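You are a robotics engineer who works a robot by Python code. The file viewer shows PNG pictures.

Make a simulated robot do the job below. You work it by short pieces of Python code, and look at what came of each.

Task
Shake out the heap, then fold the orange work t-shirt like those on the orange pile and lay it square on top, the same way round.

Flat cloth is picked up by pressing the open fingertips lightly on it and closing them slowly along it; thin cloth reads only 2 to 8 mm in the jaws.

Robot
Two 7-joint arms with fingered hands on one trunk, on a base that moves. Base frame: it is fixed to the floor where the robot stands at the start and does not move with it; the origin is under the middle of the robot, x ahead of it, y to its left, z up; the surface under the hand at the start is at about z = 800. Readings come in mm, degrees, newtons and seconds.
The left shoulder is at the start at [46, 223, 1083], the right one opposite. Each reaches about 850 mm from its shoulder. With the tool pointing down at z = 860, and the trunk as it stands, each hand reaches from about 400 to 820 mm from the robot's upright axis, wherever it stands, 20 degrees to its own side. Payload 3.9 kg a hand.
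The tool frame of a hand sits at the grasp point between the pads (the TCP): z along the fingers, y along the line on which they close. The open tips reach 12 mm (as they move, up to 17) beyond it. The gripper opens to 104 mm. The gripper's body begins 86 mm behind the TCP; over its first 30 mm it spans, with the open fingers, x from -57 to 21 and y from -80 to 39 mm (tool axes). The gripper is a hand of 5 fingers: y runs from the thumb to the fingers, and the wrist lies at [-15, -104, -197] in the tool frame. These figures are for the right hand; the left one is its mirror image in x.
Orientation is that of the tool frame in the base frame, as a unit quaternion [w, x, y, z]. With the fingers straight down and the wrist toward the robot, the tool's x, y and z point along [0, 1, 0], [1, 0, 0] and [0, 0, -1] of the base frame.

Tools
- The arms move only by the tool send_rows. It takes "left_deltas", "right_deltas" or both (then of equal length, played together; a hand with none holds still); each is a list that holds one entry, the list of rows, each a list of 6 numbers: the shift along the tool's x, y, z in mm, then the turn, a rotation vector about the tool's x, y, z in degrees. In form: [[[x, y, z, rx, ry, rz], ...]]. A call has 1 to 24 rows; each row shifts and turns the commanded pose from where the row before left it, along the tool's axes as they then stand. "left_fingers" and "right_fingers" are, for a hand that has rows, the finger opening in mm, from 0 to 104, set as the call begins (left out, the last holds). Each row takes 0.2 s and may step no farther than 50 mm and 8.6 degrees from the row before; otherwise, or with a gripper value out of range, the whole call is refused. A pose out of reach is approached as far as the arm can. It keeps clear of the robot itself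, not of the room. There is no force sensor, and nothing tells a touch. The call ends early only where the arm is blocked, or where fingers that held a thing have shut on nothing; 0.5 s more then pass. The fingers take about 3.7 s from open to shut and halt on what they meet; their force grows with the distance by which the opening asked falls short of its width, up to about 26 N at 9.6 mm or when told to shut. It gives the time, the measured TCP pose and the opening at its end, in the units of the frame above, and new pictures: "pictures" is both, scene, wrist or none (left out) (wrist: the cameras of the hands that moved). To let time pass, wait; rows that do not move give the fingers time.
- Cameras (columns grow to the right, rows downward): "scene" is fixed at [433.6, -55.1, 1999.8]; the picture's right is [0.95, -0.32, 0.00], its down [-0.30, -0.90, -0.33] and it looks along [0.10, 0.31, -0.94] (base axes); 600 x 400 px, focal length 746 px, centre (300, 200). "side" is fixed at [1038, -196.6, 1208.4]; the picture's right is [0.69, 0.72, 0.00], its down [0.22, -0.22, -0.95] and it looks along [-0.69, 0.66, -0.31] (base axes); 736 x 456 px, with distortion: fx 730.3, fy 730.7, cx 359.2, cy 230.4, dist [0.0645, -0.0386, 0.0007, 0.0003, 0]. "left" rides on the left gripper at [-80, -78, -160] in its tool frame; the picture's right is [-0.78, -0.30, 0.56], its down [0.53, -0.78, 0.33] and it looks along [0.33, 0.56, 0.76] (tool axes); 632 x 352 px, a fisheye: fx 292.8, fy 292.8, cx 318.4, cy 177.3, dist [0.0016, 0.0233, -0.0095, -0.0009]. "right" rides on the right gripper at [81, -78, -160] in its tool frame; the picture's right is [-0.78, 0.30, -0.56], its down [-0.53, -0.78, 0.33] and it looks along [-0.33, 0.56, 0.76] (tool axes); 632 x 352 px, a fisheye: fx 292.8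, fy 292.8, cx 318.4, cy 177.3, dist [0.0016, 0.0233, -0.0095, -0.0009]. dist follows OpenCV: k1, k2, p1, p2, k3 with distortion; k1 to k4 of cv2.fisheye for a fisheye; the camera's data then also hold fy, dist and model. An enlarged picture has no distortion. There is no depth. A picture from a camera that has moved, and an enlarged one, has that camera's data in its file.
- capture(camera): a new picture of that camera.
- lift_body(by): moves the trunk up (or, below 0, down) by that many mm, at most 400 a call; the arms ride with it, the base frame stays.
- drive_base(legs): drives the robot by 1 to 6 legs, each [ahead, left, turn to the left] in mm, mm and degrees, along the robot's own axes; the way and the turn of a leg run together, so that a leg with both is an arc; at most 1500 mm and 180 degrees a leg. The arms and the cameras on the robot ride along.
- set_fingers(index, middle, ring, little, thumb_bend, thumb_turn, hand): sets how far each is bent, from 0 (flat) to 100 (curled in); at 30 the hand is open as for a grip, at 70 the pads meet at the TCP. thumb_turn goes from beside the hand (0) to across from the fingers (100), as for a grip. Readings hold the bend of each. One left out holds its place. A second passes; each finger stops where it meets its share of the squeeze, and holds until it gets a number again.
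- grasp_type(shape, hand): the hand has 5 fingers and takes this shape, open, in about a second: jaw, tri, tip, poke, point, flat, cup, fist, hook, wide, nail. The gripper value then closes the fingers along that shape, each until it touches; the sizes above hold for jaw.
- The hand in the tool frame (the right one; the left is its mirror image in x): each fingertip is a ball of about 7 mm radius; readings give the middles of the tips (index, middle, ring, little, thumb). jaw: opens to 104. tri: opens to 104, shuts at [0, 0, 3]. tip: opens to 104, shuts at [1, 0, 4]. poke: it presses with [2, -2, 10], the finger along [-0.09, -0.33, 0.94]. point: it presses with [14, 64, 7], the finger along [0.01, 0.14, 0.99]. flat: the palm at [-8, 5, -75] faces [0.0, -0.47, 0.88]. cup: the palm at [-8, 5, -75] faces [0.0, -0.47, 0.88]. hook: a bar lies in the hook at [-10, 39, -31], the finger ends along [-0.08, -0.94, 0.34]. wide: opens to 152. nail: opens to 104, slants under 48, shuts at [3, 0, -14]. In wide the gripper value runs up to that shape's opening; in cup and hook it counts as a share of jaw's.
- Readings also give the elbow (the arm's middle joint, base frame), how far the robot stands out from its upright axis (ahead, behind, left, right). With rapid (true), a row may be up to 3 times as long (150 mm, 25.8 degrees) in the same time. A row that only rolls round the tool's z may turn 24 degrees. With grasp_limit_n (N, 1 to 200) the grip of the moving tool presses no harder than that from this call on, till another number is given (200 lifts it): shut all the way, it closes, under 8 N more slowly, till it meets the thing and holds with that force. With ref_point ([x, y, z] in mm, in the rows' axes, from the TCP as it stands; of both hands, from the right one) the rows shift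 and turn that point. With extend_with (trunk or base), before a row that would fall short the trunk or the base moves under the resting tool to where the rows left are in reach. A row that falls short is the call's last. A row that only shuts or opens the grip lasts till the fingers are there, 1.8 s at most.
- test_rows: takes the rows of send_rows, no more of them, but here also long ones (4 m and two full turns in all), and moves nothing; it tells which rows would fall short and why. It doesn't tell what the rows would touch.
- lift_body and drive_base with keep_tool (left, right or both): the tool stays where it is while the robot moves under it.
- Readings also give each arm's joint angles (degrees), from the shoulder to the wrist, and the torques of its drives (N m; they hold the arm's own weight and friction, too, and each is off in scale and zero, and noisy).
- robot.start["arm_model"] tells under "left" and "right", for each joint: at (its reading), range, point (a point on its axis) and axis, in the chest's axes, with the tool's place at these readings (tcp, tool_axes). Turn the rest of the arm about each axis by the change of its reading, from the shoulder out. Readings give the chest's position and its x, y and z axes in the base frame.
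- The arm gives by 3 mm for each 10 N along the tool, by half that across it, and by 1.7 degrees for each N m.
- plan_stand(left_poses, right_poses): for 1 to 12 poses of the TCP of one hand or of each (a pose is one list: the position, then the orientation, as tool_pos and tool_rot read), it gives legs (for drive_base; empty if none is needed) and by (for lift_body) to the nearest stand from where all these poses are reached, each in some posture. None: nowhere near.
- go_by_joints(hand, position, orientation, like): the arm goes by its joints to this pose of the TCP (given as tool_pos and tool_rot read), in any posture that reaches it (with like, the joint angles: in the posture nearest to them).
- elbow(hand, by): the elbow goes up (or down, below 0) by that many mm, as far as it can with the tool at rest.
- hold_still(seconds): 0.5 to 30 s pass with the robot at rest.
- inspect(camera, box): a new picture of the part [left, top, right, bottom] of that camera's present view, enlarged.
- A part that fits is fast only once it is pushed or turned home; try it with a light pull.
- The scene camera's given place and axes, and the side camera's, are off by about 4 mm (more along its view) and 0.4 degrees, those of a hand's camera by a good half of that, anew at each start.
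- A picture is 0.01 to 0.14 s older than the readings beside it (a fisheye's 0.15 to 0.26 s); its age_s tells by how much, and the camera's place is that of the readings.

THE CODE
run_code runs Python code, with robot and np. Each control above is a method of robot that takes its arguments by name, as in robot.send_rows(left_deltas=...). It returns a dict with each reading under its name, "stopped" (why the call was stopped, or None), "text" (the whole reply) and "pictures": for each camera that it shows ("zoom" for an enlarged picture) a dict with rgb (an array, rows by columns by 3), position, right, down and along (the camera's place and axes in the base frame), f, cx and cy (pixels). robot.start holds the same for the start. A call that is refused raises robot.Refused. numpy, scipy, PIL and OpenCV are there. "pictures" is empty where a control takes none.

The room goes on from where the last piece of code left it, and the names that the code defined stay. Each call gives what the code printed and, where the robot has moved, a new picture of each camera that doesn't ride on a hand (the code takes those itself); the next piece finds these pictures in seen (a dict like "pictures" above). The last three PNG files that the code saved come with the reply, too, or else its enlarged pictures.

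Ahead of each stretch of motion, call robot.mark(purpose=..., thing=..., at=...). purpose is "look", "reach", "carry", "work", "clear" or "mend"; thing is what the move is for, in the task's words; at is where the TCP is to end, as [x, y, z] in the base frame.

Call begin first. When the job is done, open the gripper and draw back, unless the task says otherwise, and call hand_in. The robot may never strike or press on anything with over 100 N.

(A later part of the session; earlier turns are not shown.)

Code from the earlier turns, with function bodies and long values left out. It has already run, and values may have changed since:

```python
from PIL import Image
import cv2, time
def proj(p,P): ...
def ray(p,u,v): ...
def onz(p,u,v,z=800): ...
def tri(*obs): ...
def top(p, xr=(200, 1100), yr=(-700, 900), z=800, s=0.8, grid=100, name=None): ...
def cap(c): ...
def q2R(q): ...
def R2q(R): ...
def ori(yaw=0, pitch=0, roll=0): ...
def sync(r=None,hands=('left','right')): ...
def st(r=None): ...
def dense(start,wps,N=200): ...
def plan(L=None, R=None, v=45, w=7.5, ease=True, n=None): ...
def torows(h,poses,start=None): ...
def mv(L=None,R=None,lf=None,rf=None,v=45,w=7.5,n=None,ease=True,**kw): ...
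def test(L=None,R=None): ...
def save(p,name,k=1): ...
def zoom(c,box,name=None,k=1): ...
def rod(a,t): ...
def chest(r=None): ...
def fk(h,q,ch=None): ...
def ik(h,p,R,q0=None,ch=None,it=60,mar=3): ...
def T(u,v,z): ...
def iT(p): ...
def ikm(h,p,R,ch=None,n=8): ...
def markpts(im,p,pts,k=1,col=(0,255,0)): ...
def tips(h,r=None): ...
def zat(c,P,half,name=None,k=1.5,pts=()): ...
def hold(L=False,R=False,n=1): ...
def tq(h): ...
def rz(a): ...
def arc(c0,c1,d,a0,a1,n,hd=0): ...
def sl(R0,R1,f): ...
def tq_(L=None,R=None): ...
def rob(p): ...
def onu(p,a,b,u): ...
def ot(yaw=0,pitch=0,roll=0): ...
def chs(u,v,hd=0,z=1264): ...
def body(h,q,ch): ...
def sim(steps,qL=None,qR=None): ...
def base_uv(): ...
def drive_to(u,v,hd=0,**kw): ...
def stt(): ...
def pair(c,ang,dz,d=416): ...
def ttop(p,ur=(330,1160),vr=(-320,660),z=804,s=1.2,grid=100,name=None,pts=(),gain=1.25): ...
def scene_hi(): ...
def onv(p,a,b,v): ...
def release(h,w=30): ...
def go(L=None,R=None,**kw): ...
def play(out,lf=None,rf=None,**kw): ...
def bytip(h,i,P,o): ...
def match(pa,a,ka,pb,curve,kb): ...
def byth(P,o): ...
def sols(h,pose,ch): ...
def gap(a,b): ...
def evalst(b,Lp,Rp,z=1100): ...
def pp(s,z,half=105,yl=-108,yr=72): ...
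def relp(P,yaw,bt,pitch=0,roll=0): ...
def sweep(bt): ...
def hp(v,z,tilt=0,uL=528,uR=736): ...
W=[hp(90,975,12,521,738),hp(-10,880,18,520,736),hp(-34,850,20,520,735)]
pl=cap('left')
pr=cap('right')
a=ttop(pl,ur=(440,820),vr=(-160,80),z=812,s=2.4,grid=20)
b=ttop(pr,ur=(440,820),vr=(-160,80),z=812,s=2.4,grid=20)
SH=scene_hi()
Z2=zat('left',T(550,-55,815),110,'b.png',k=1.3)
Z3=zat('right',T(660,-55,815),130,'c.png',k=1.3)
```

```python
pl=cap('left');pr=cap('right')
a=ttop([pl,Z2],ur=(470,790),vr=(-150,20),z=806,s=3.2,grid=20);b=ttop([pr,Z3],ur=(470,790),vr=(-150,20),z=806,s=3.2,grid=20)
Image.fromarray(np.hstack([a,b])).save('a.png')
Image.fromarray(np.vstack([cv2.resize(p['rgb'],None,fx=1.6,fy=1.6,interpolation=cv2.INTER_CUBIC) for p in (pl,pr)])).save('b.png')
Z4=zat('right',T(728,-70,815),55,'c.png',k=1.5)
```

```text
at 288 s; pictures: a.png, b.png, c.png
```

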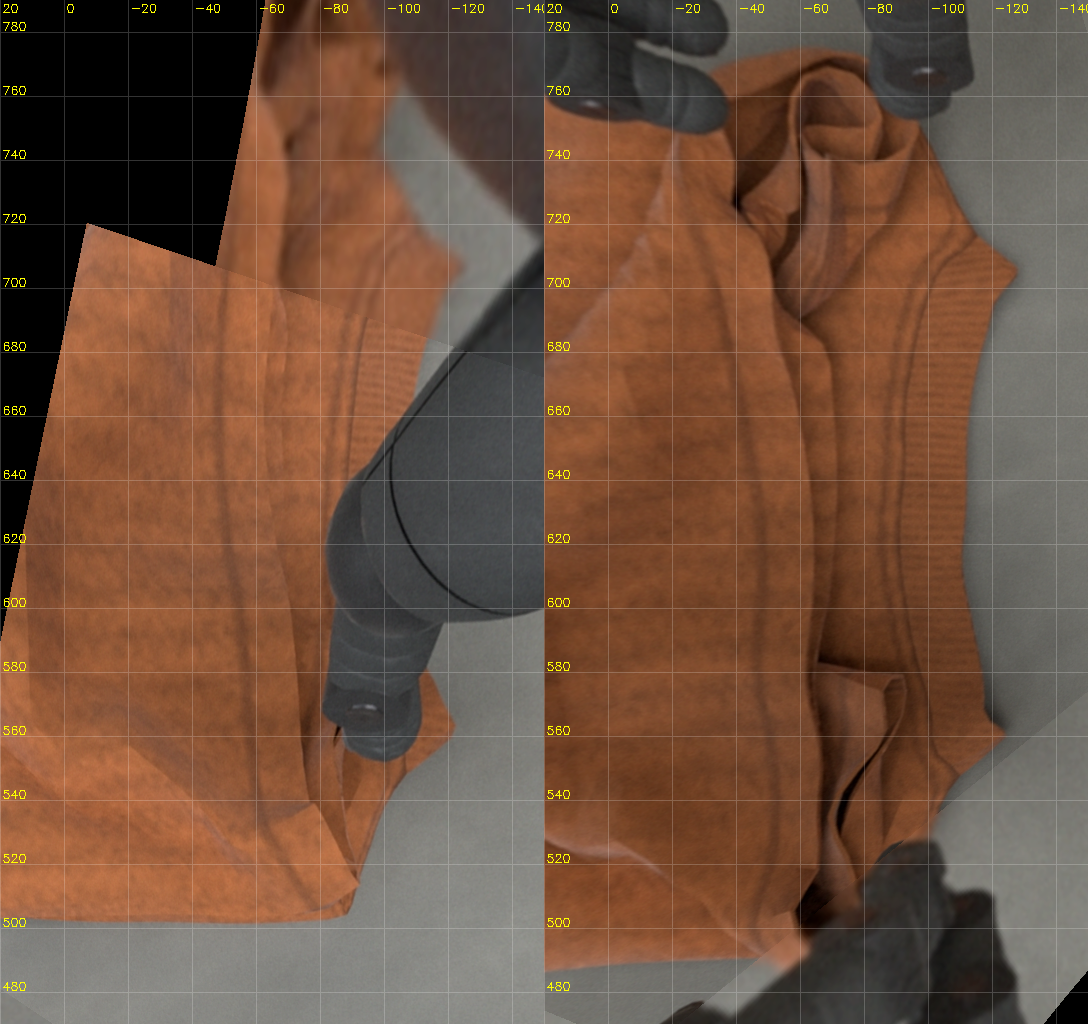

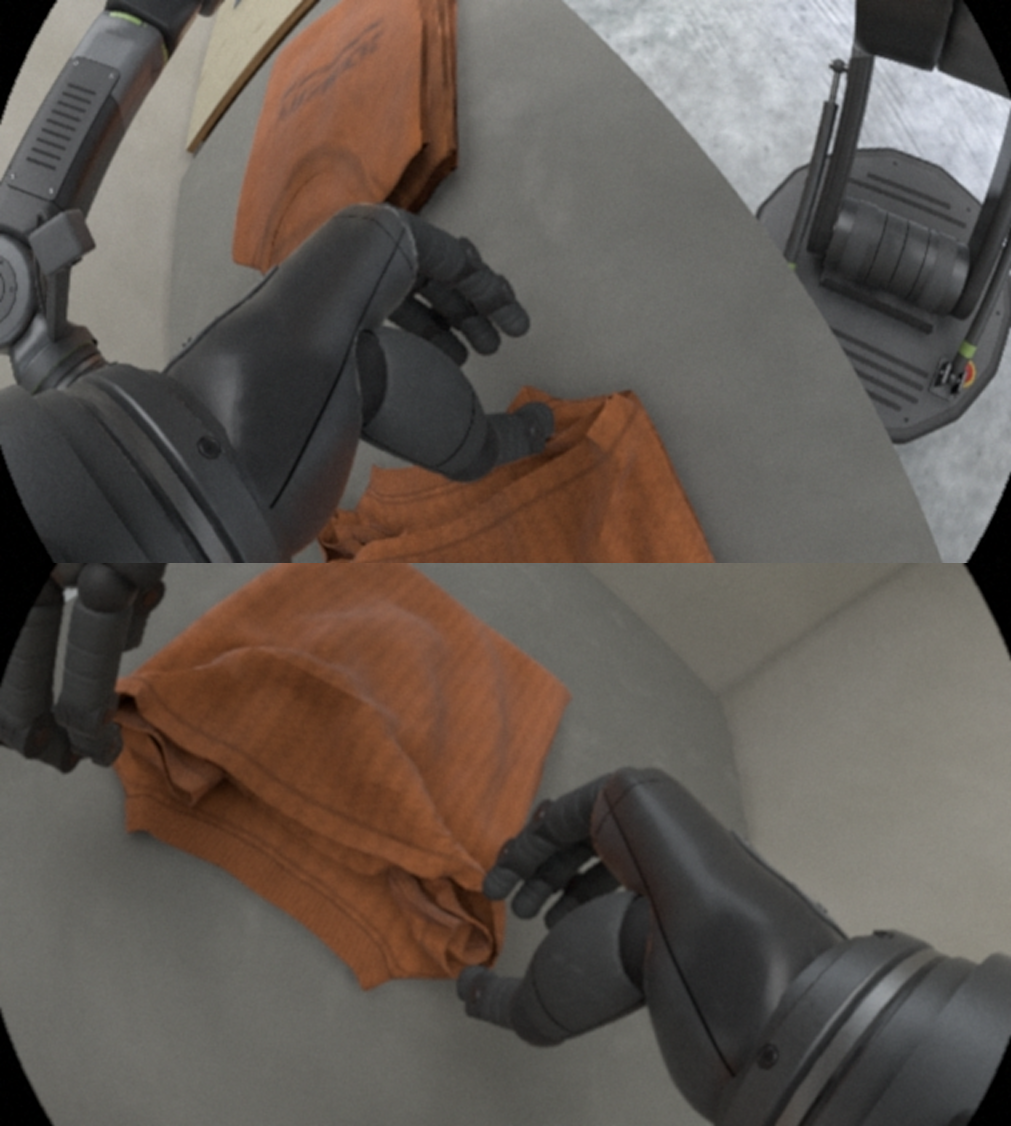

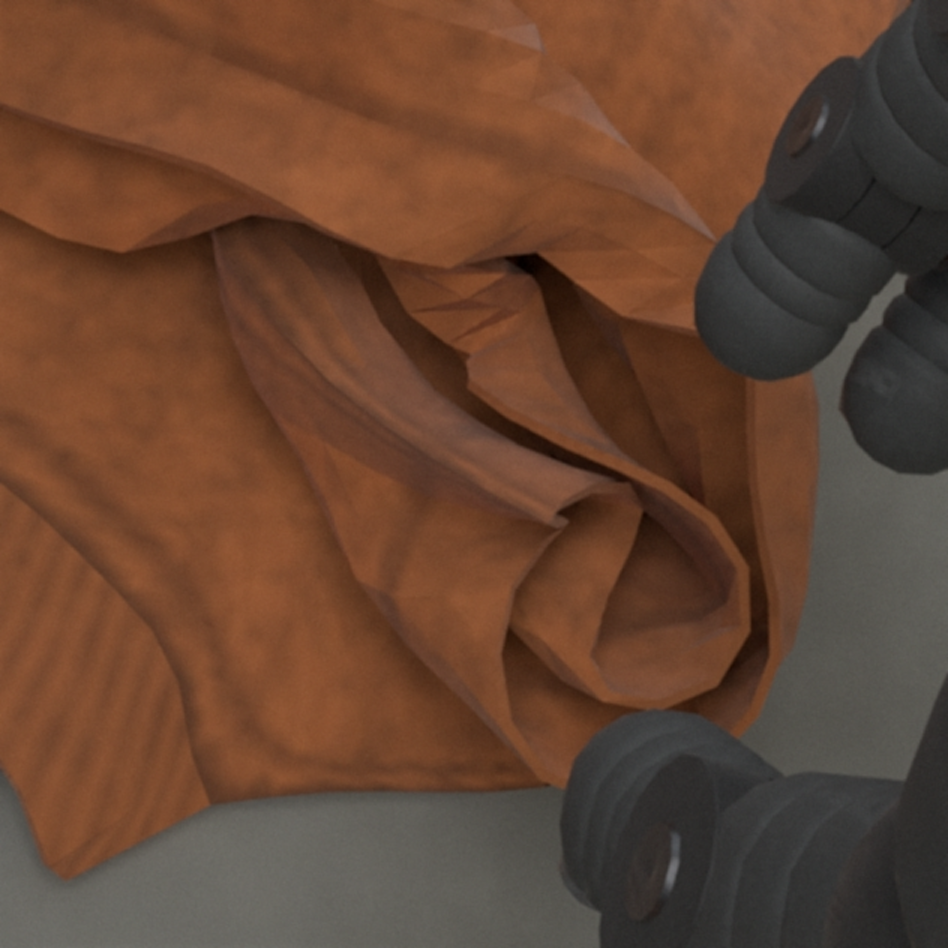

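```python
robot.mark(purpose='reach',thing='collar end of the folded orange t-shirt (both shoulder corners)',at=T(522,-79,814).tolist())
r=go([(T(522,-80,855),ot(-90,-8)),(T(522,-79,814),ot(-90,-8))],[(T(729,-83,858),ot(90,9)),(T(729,-82,814),ot(90,9))],v=[11,14],lf=44,rf=53);stt()
print([iT(x) for x in tips('left')]);print([iT(x) for x in tips('right')])
r=mv([(T(522,-77,813),ot(-90,-22))],[(T(729,-79,813),ot(90,24))],n=8,ease=False,lf=0,rf=0)
r=play(hold(L=True,R=True,n=2));stt()
print([iT(x) for x in tips('left')]);print([iT(x) for x in tips('right')])
robot.mark(purpose='carry',thing='folded orange t-shirt (onto the orange pile)',at=T(578,-304,865).tolist())
r=go([(T(521,-68,865),ot(-90,-14))],[(T(730,-70,865),ot(90,15))],v=16);stt()
Z2=zat('left',T(545,-70,840),110,'a.png',k=1.3)
Z3=zat('right',T(670,-75,835),140,'b.png',k=1.5)
SH=scene_hi();ttop(SH,ur=(420,860),vr=(-180,400),z=815,s=1.9,grid=50,name='c.png')
```

```text
t 290.5 None base [ 166.9 -107.7   33.8] chest z 1100.3
  left [522.  -81.5 816. ] w 42.8 elb [ 362.  244. 1029.] q [84, -3, -90, 90, 94, -66, -35] err [ 0.5 -2.5  2. ]
  right [729.8 -82.6 816.9] w 52.2 elb [ 578. -468. 1016.] q [52, 70, -53, 101, 103, -49, -40] err [ 0.8 -0.4  2.9]
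[array([ 515.1, -109.3,  808.2]), array([ 533. , -109.9,  807.5]), array([ 548.8, -111.3,  812.2]), array([ 565.2, -113.3,  823.4]), array([522. , -50.9, 817.2])]
[array([723.8, -49. , 818.7]), array([741.3, -49.5, 817.7]), array([757.6, -49.1, 821.9]), array([772.6, -48.5, 835.1]), array([ 729.6, -115.7,  808.1])]
t 293.6 None base [ 166.9 -107.6   33.8] chest z 1100.0
  left [522.  -78.  815.4] w 0.0 elb [ 384.  207. 1052.] q [88, -11, -93, 87, 89, -75, -27] err [ 0.2 -1.   2.4]
  right [730.7 -78.5 816.9] w 0.0 elb [ 559. -489. 1009.] q [39, 73, -46, 99, 128, -37, -66] err [1.5 0.8 3.9]
[array([516.1, -77.1, 810.6]), array([533.7, -77.5, 810.7]), array([549. , -77.6, 815.5]), array([563.6, -83.5, 826.6]), array([521.7, -62.9, 818.8])]
[array([723.3, -70.3, 815.5]), array([740.8, -70. , 816.1]), array([758.2, -77.3, 818.4]), array([773.3, -81.7, 828.7]), array([728.7, -85.6, 810.5])]
t 295.8 None base [ 166.9 -107.6   33.8] chest z 1099.9
  left [522.3 -69.7 864.1] w 0.0 elb [ 370.  240. 1056.] q [89, -5, -85, 91, 94, -75, -30] err [ 1.6 -1.5 -0.9]
  right [730.6 -70.1 863.4] w 0.0 elb [ 576. -475. 1027.] q [54, 72, -50, 103, 109, -48, -42] err [ 0.7  0.  -1.6]
at 296 s; pictures: scene, side, a.png, b.png, c.png
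```

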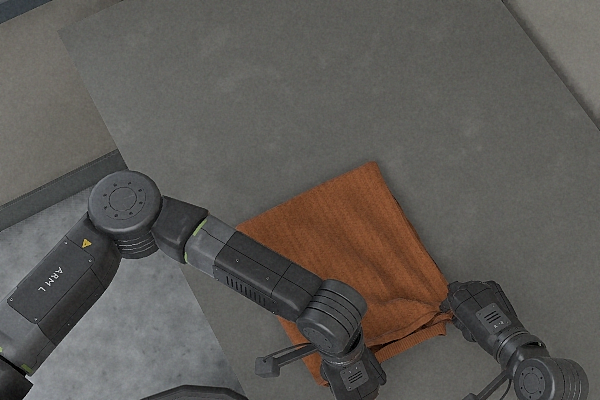

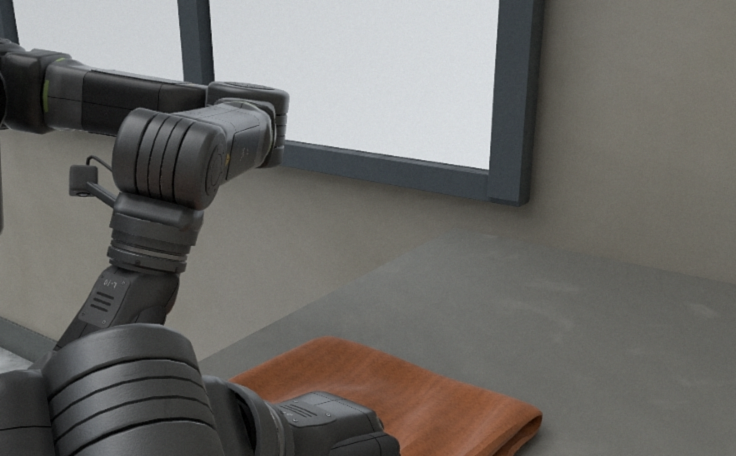

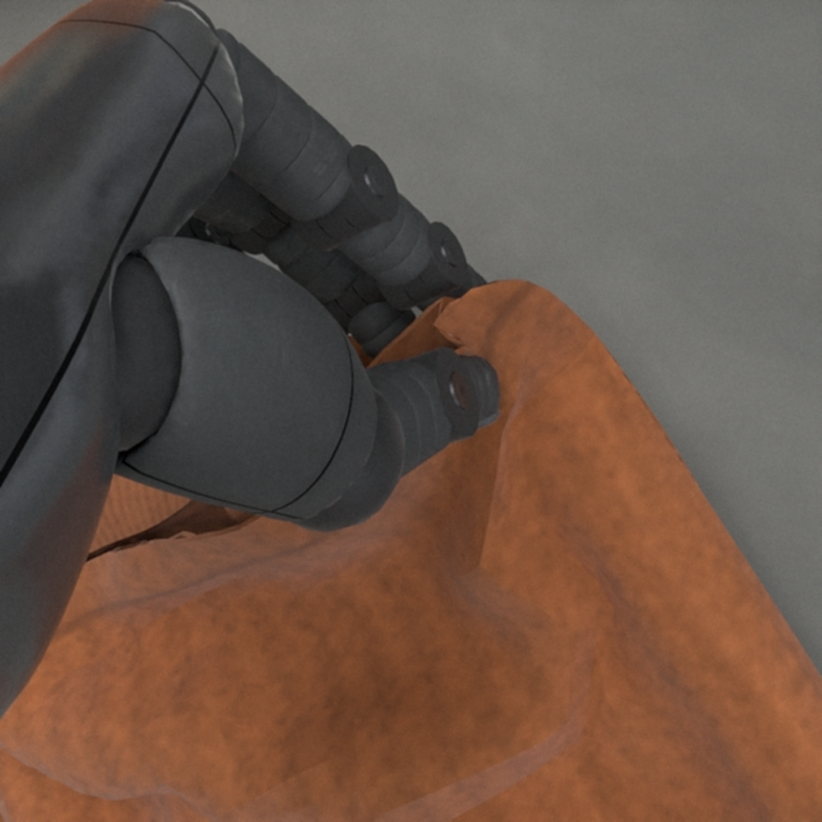

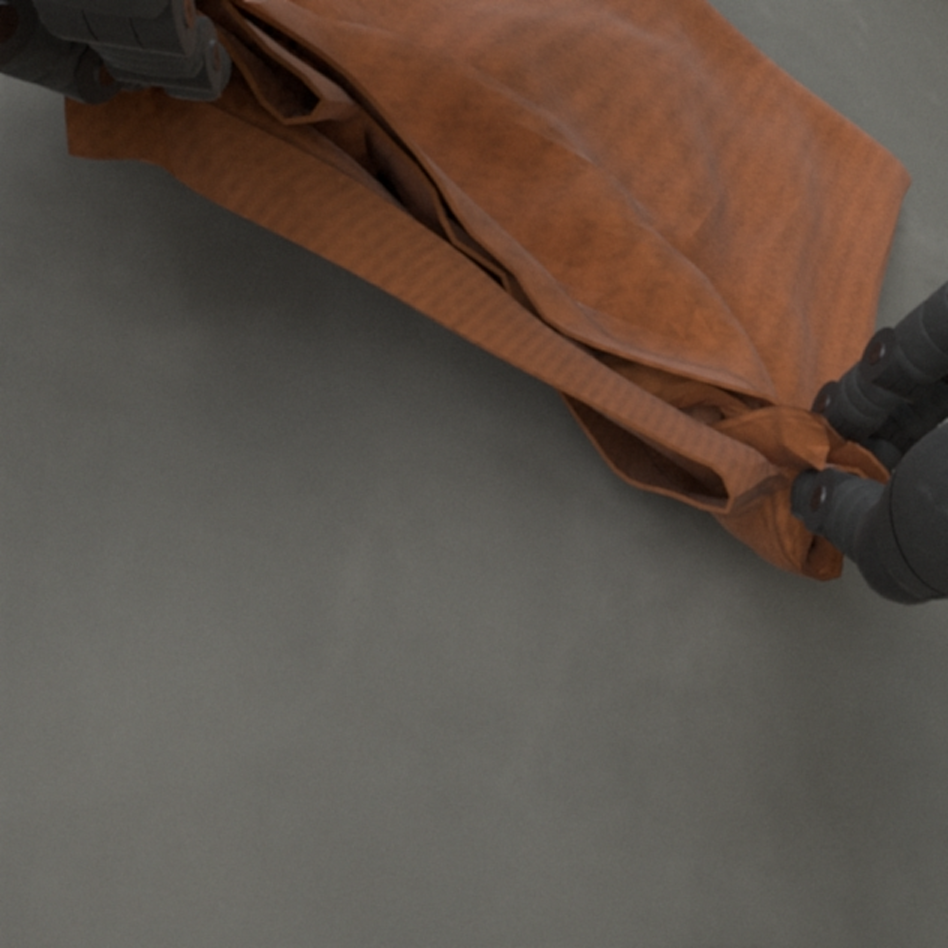

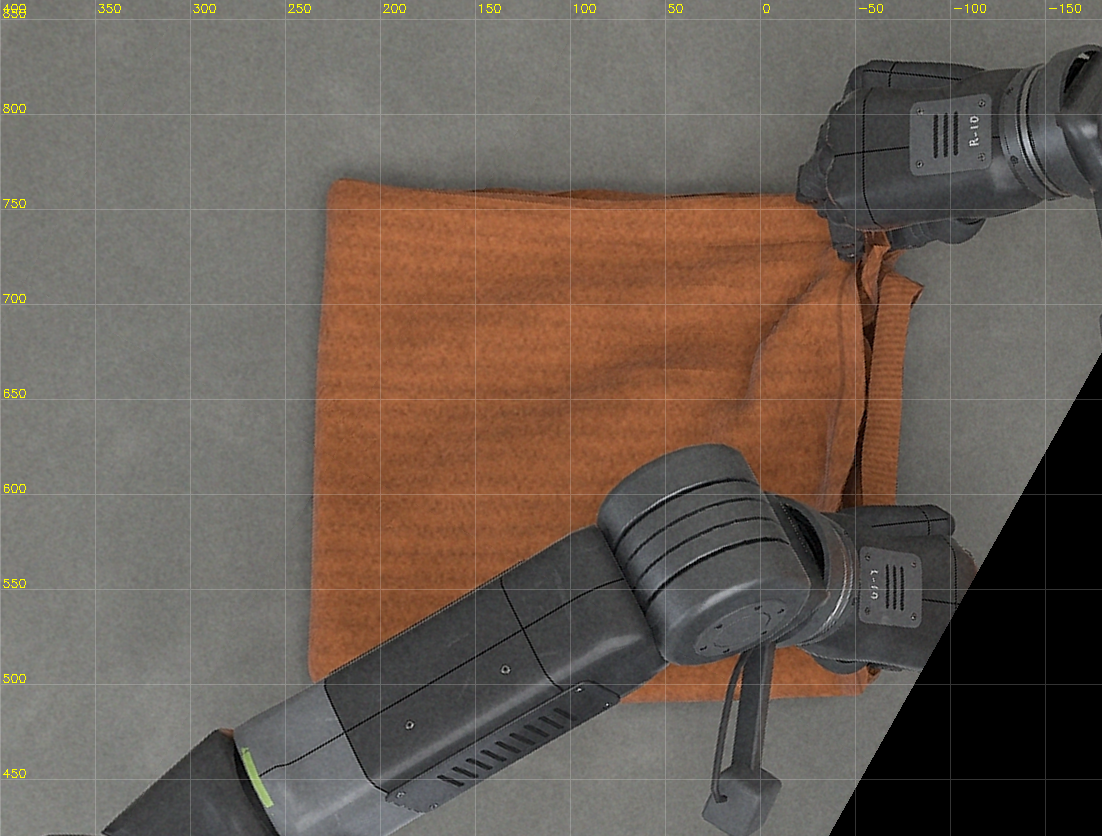

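```python
Z2=zat('right',T(535,-75,850),55,'a.png',k=1.5)
Z3=zat('right',T(725,-75,850),50,'b.png',k=1.5)
pl=cap('left');pr=cap('right')
Image.fromarray(np.vstack([cv2.resize(p['rgb'],None,fx=1.6,fy=1.6,interpolation=cv2.INTER_CUBIC) for p in (pl,pr)])).save('c.png')
```

```text
at 296 s; pictures: a.png, b.png, c.png
```

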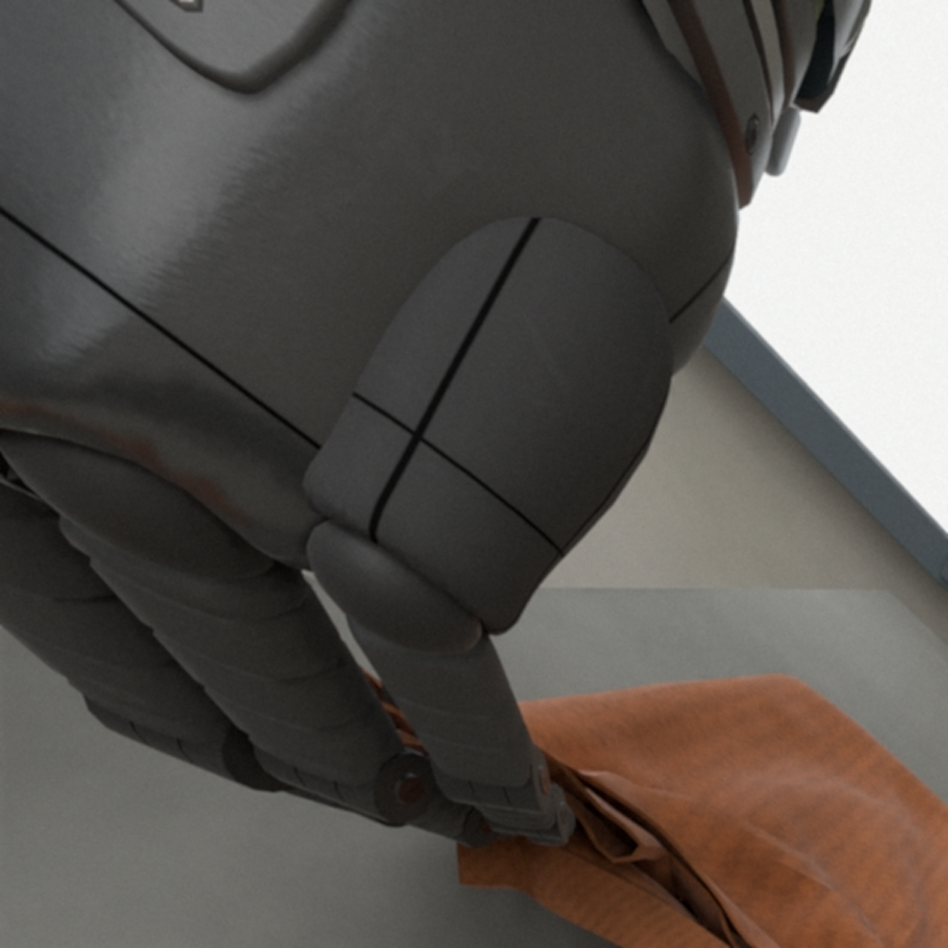

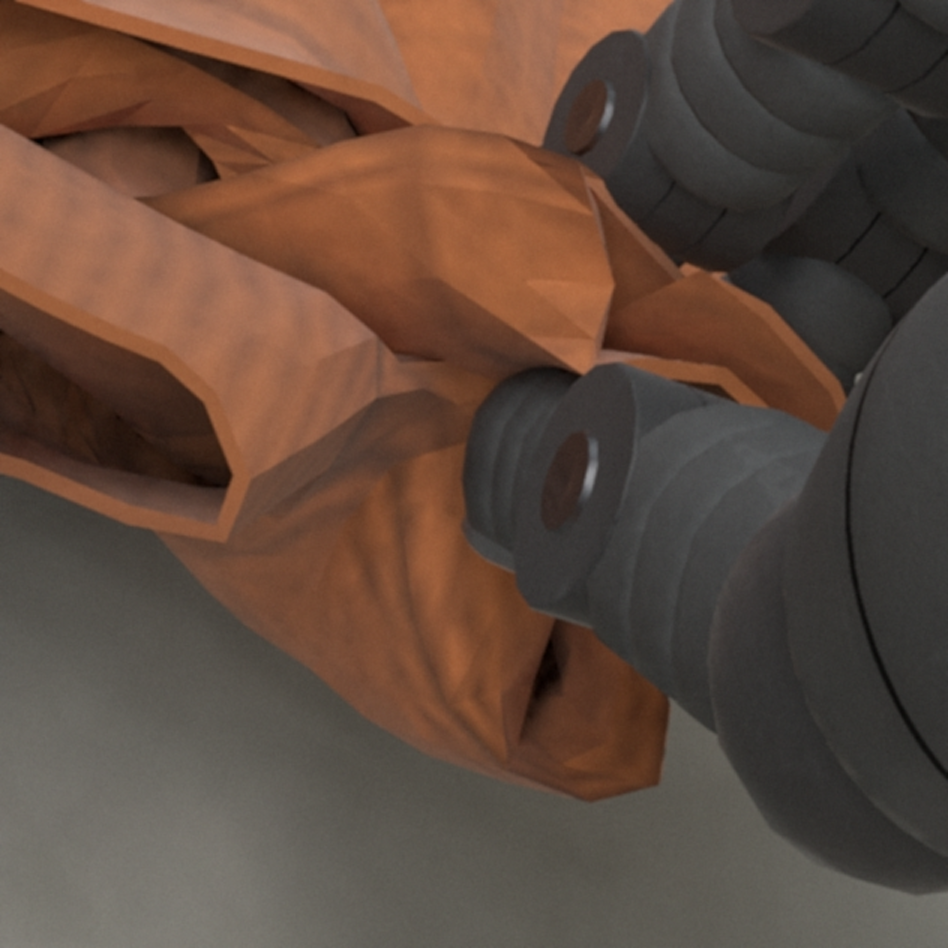

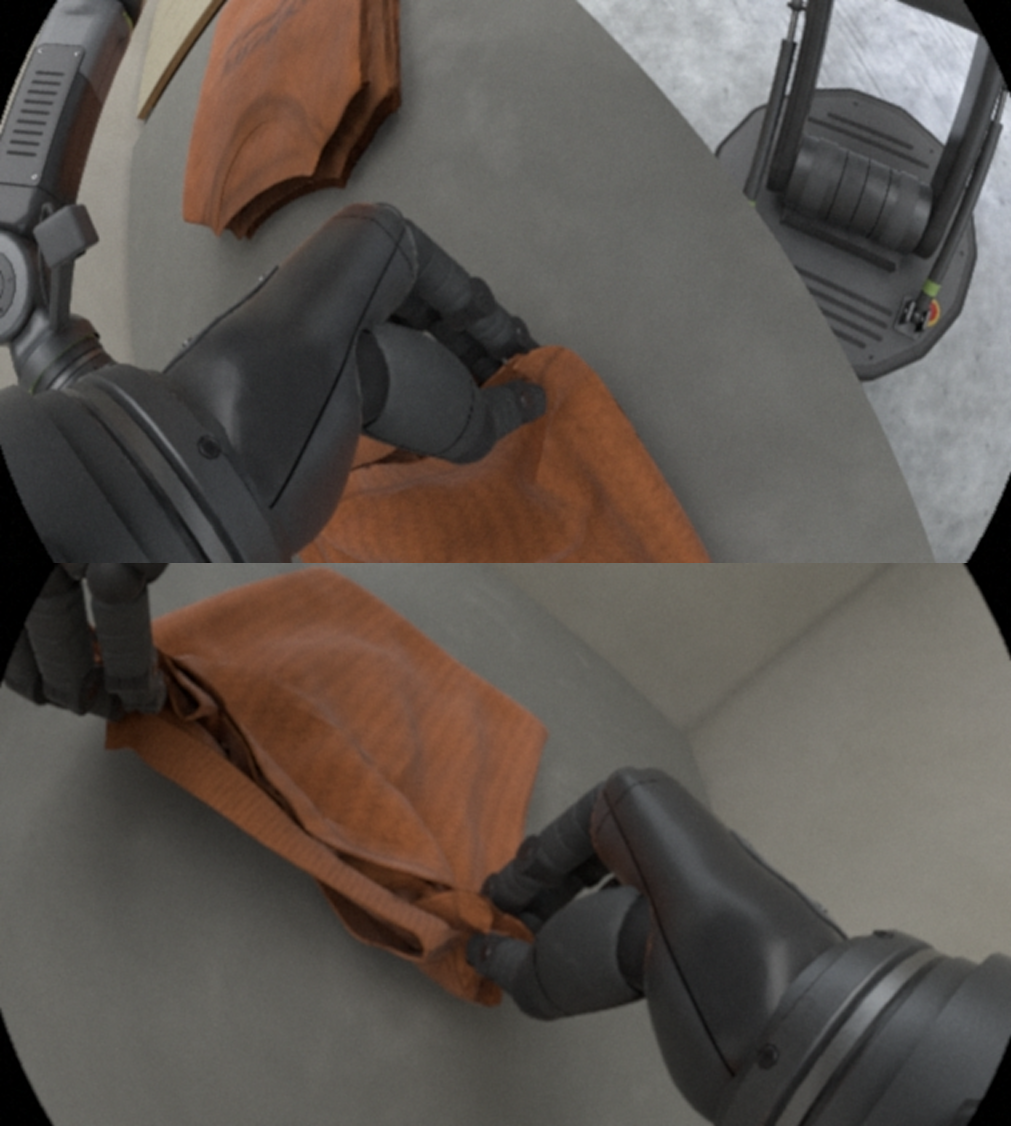

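```python
P1=zat('left',T(650,-400,835),95,'a.png',k=1.5)
W=[((T(520,-45,960),ot(-90,-8)),(T(732,-47,960),ot(90,8))),((T(520,-45,1080),ot(-90,-2)),(T(732,-47,1080),ot(90,2))),((T(520,-66,1195),ot(-90,0)),(T(732,-68,1195),ot(90,0)))]
r=go([w[0] for w in W],[w[1] for w in W],v=[26,26,20]);stt()
pl=cap('left');pr=cap('right')
Image.fromarray(np.vstack([cv2.resize(p['rgb'],None,fx=1.6,fy=1.6,interpolation=cv2.INTER_CUBIC) for p in (pl,pr)])).save('b.png')
ps=cap('side');Image.fromarray(cv2.resize(ps['rgb'],None,fx=1.5,fy=1.5,interpolation=cv2.INTER_CUBIC)).save('c.png')
```

```text
t 299.6 None base [ 166.9 -107.7   33.8] chest z 1100.6
  left [ 520.9  -67.  1194.1] w 0.0 elb [ 329.  224. 1265.] q [126, -3, -74, 68, 139, -85, -40] err [ 1.1 -0.8 -0.9]
  right [ 732.4  -68.7 1193.1] w 0.0 elb [ 641. -340. 1161.] q [109, 48, -50, 76, 102, -105, -17] err [ 0.6 -0.6 -1.9]
at 300 s; pictures: scene, side, a.png, b.png, c.png
```

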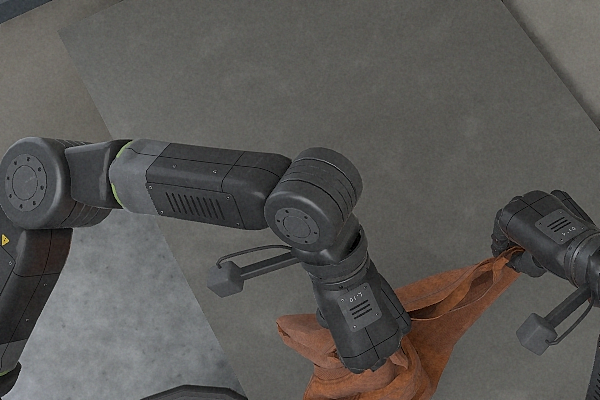

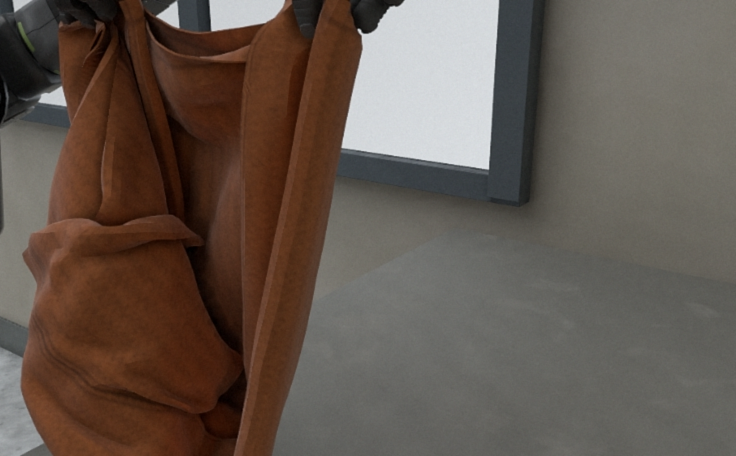

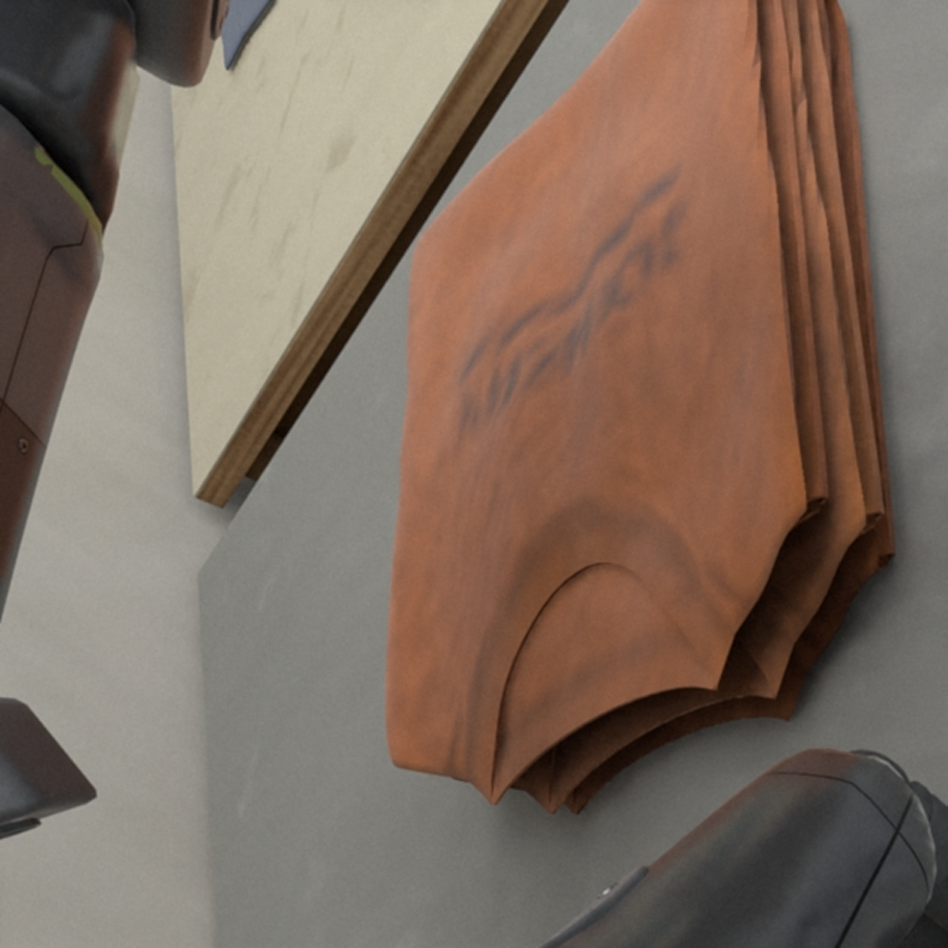

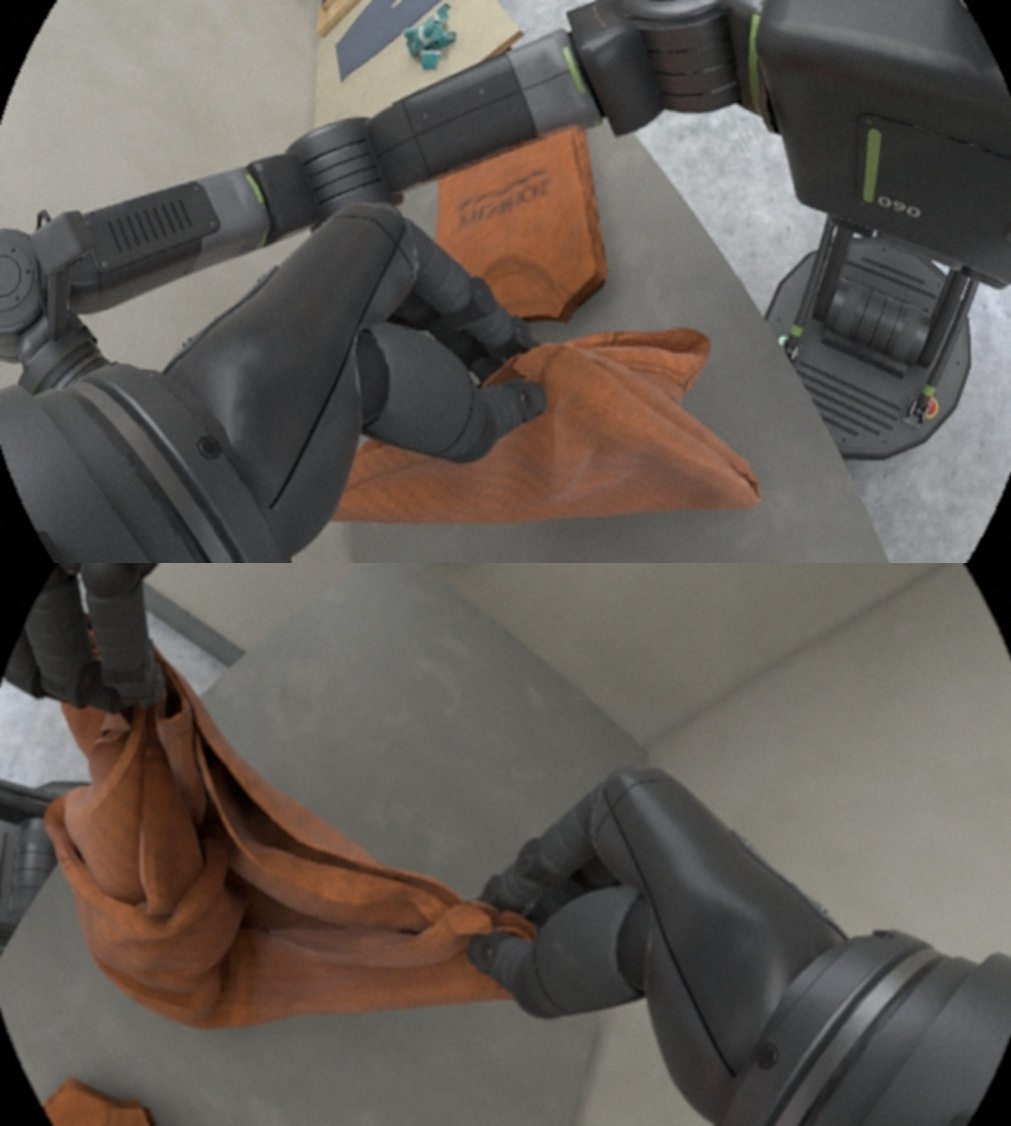

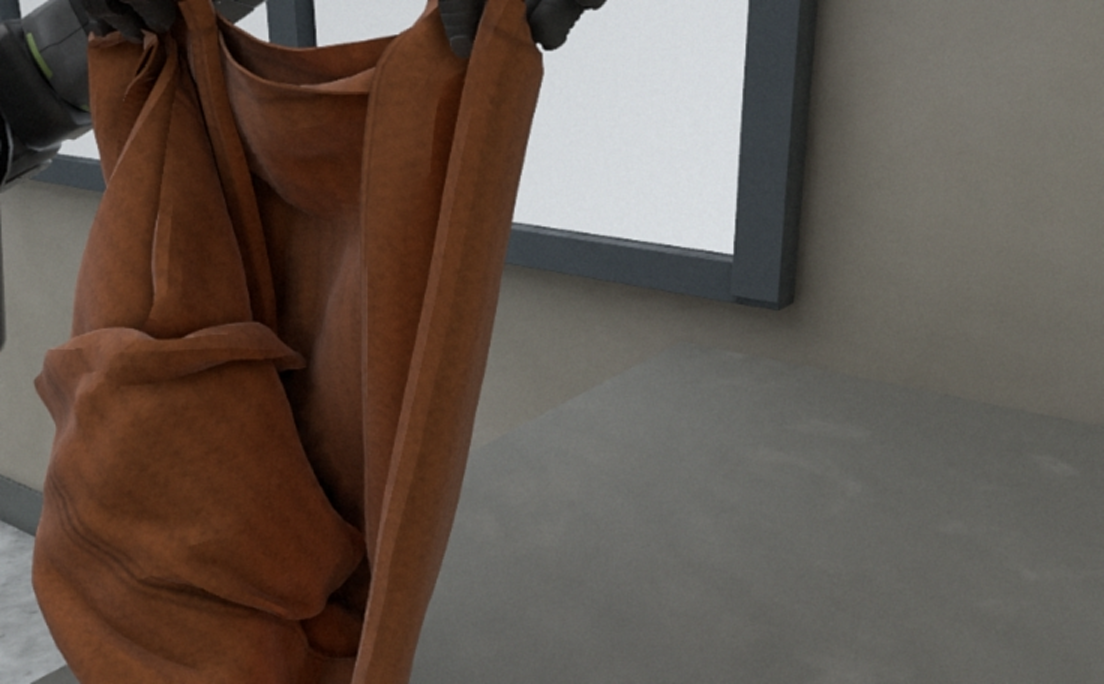

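```python
ZR=zoom('right',[0,20,340,340]);Image.fromarray(cv2.resize(ZR['rgb'],None,fx=1.7,fy=1.7,interpolation=cv2.INTER_CUBIC)).save('a.png')
ZL=zoom('left',[280,130,500,350]);Image.fromarray(cv2.resize(ZL['rgb'],None,fx=1.5,fy=1.5,interpolation=cv2.INTER_CUBIC)).save('b.png')
ZS=zoom('scene',[250,220,550,400]);Image.fromarray(cv2.resize(ZS['rgb'],None,fx=1.8,fy=1.8,interpolation=cv2.INTER_CUBIC)).save('c.png')
print(ZR['rgb'].shape,ZL['rgb'].shape,ZS['rgb'].shape)
```

```text
(632, 632, 3) (632, 632, 3) (400, 600, 3)
at 302 s; pictures: a.png, b.png, c.png
```

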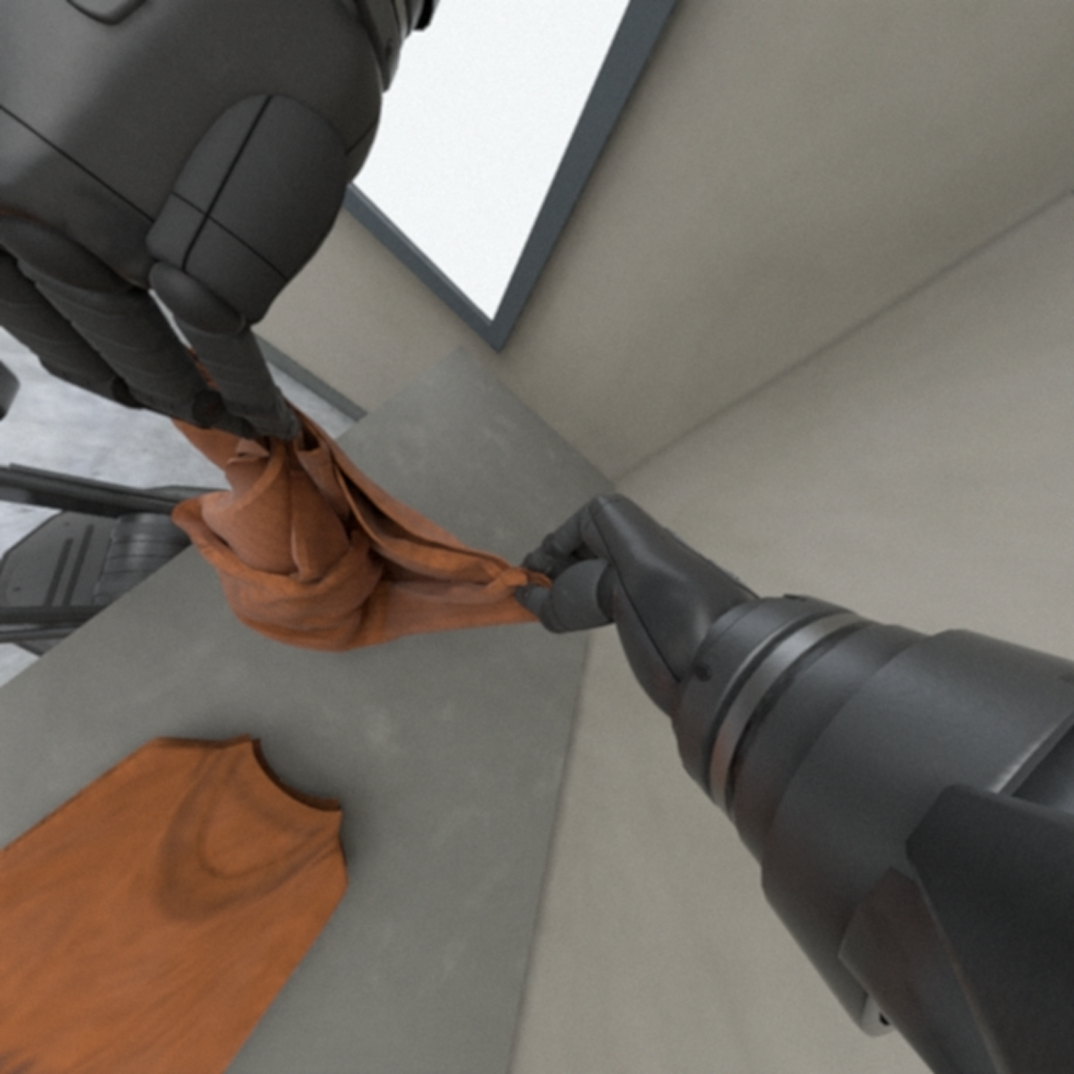

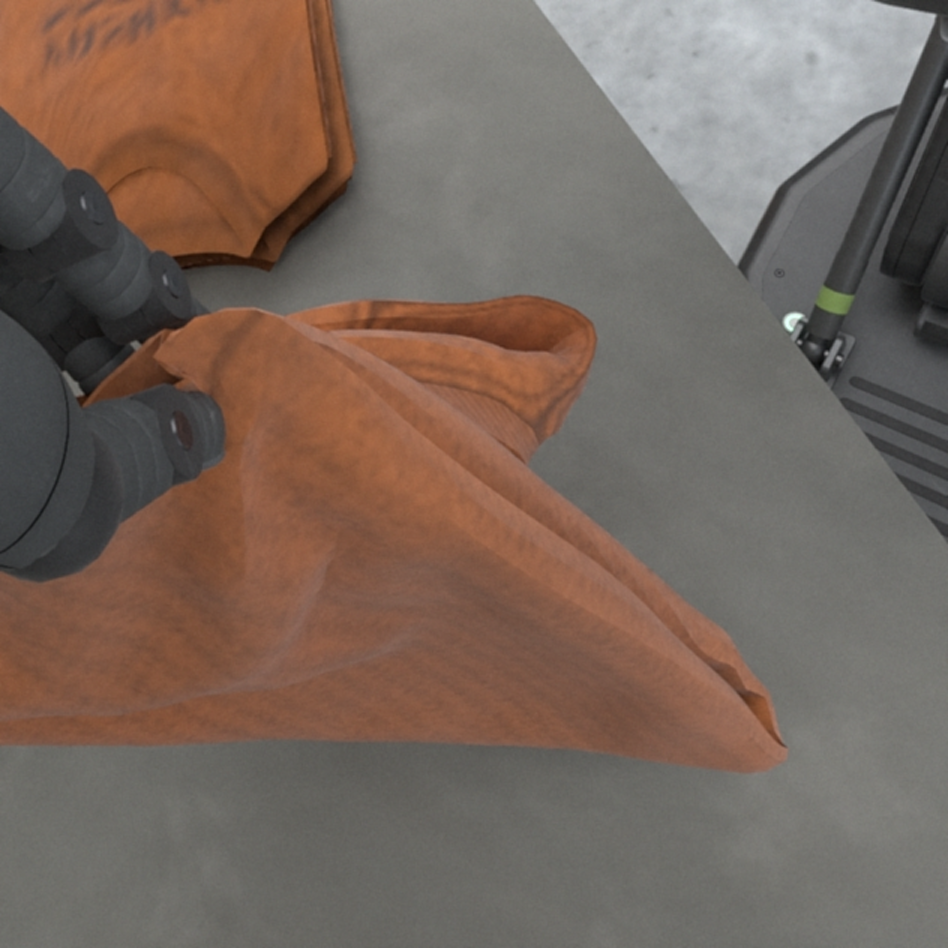

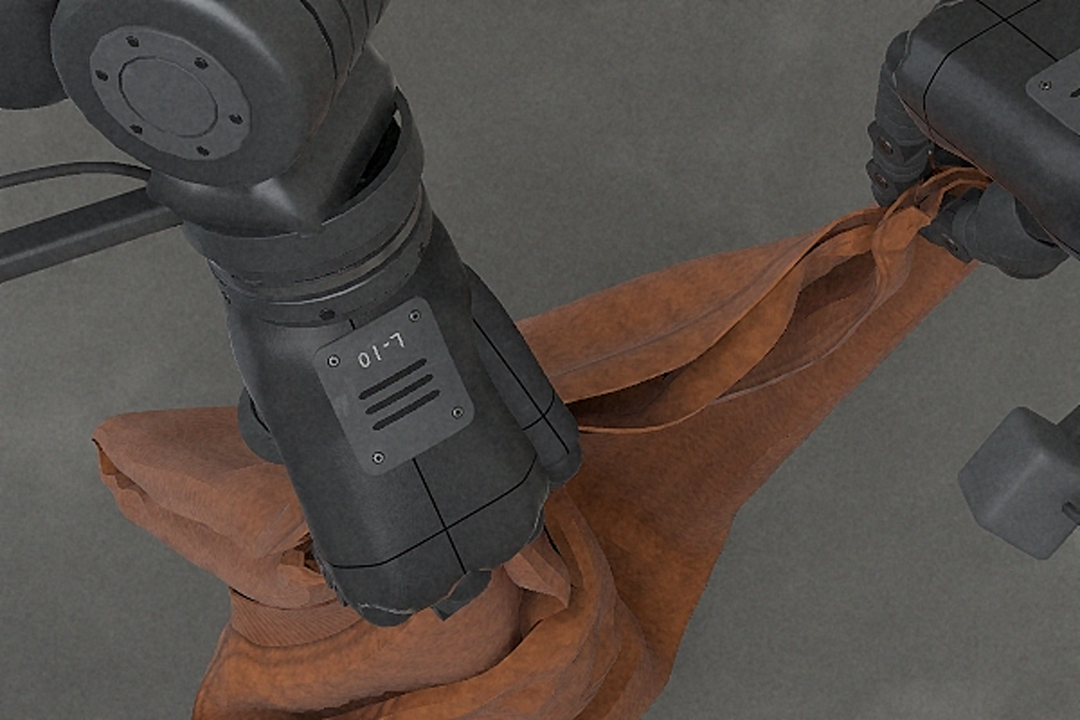

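```python
def t3(*o):
    X,e=tri(*o);return iT(X),e
print('near fold end',t3((ZL,787/1.5,752/1.5),(ZS,95/1.8,437/1.8)))
print('far collar base',t3((ZL,540/1.5,445/1.5),(ZS,229/1.8,625/1.8)))
print('far shoulder',t3((ZL,590/1.5,325/1.5),(ZR,175/1.7,512/1.7)))
print('pile near shoulder',t3((ZL,330/1.5,163/1.5),(ZR,155/1.7,740/1.7),(P1,808/1.5,505/1.5)))
print('pile near collar tip',t3((ZL,250/1.5,258/1.5),(ZR,250/1.7,742/1.7),(P1,718/1.5,688/1.5)))
print('pile far collar tip',t3((ZR,341/1.7,811/1.7),(P1,494/1.5,803/1.5)))
print('pile far shoulder',t3((ZR,346/1.7,885/1.7),(P1,392/1.5,765/1.5)))
print('pile far fold',iT(onz(P1,420/1.5,235/1.5,840)))
print('other table corner',iT(onz(pl,522/1.6,34/1.6,780)))
ttop([pr],ur=(380,900),vr=(-760,100),z=845,s=1.3,grid=50,name='a.png')
ttop([pl],ur=(200,1100),vr=(-1400,100),z=800,s=.8,grid=100,name='b.png')
```

```text
near fold end (array([476.6,  35.5, 991.5]), [1.4, 1.4])
far collar base (array([ 483.7,  -54.3, 1050.9]), [3.1, 3.1])
far shoulder (array([458.2, -96.1, 996.3]), [3.2, 3.2])
pile near shoulder (array([ 542. , -285.8,  858. ]), [2.9, 1.6, 1.5])
pile near collar tip (array([ 616.7, -273.3,  841.5]), [1.0, 1.7, 0.9])
pile far collar tip (array([ 753.3, -317.6,  843.4]), [0.8, 0.8])
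pile far shoulder (array([ 798.2, -370.4,  856.9]), [2.3, 2.3])
pile far fold [ 718.  -725.6  840. ]
other table corner [ 434.2 -988.6  780. ]
at 302 s; pictures: a.png, b.png
```

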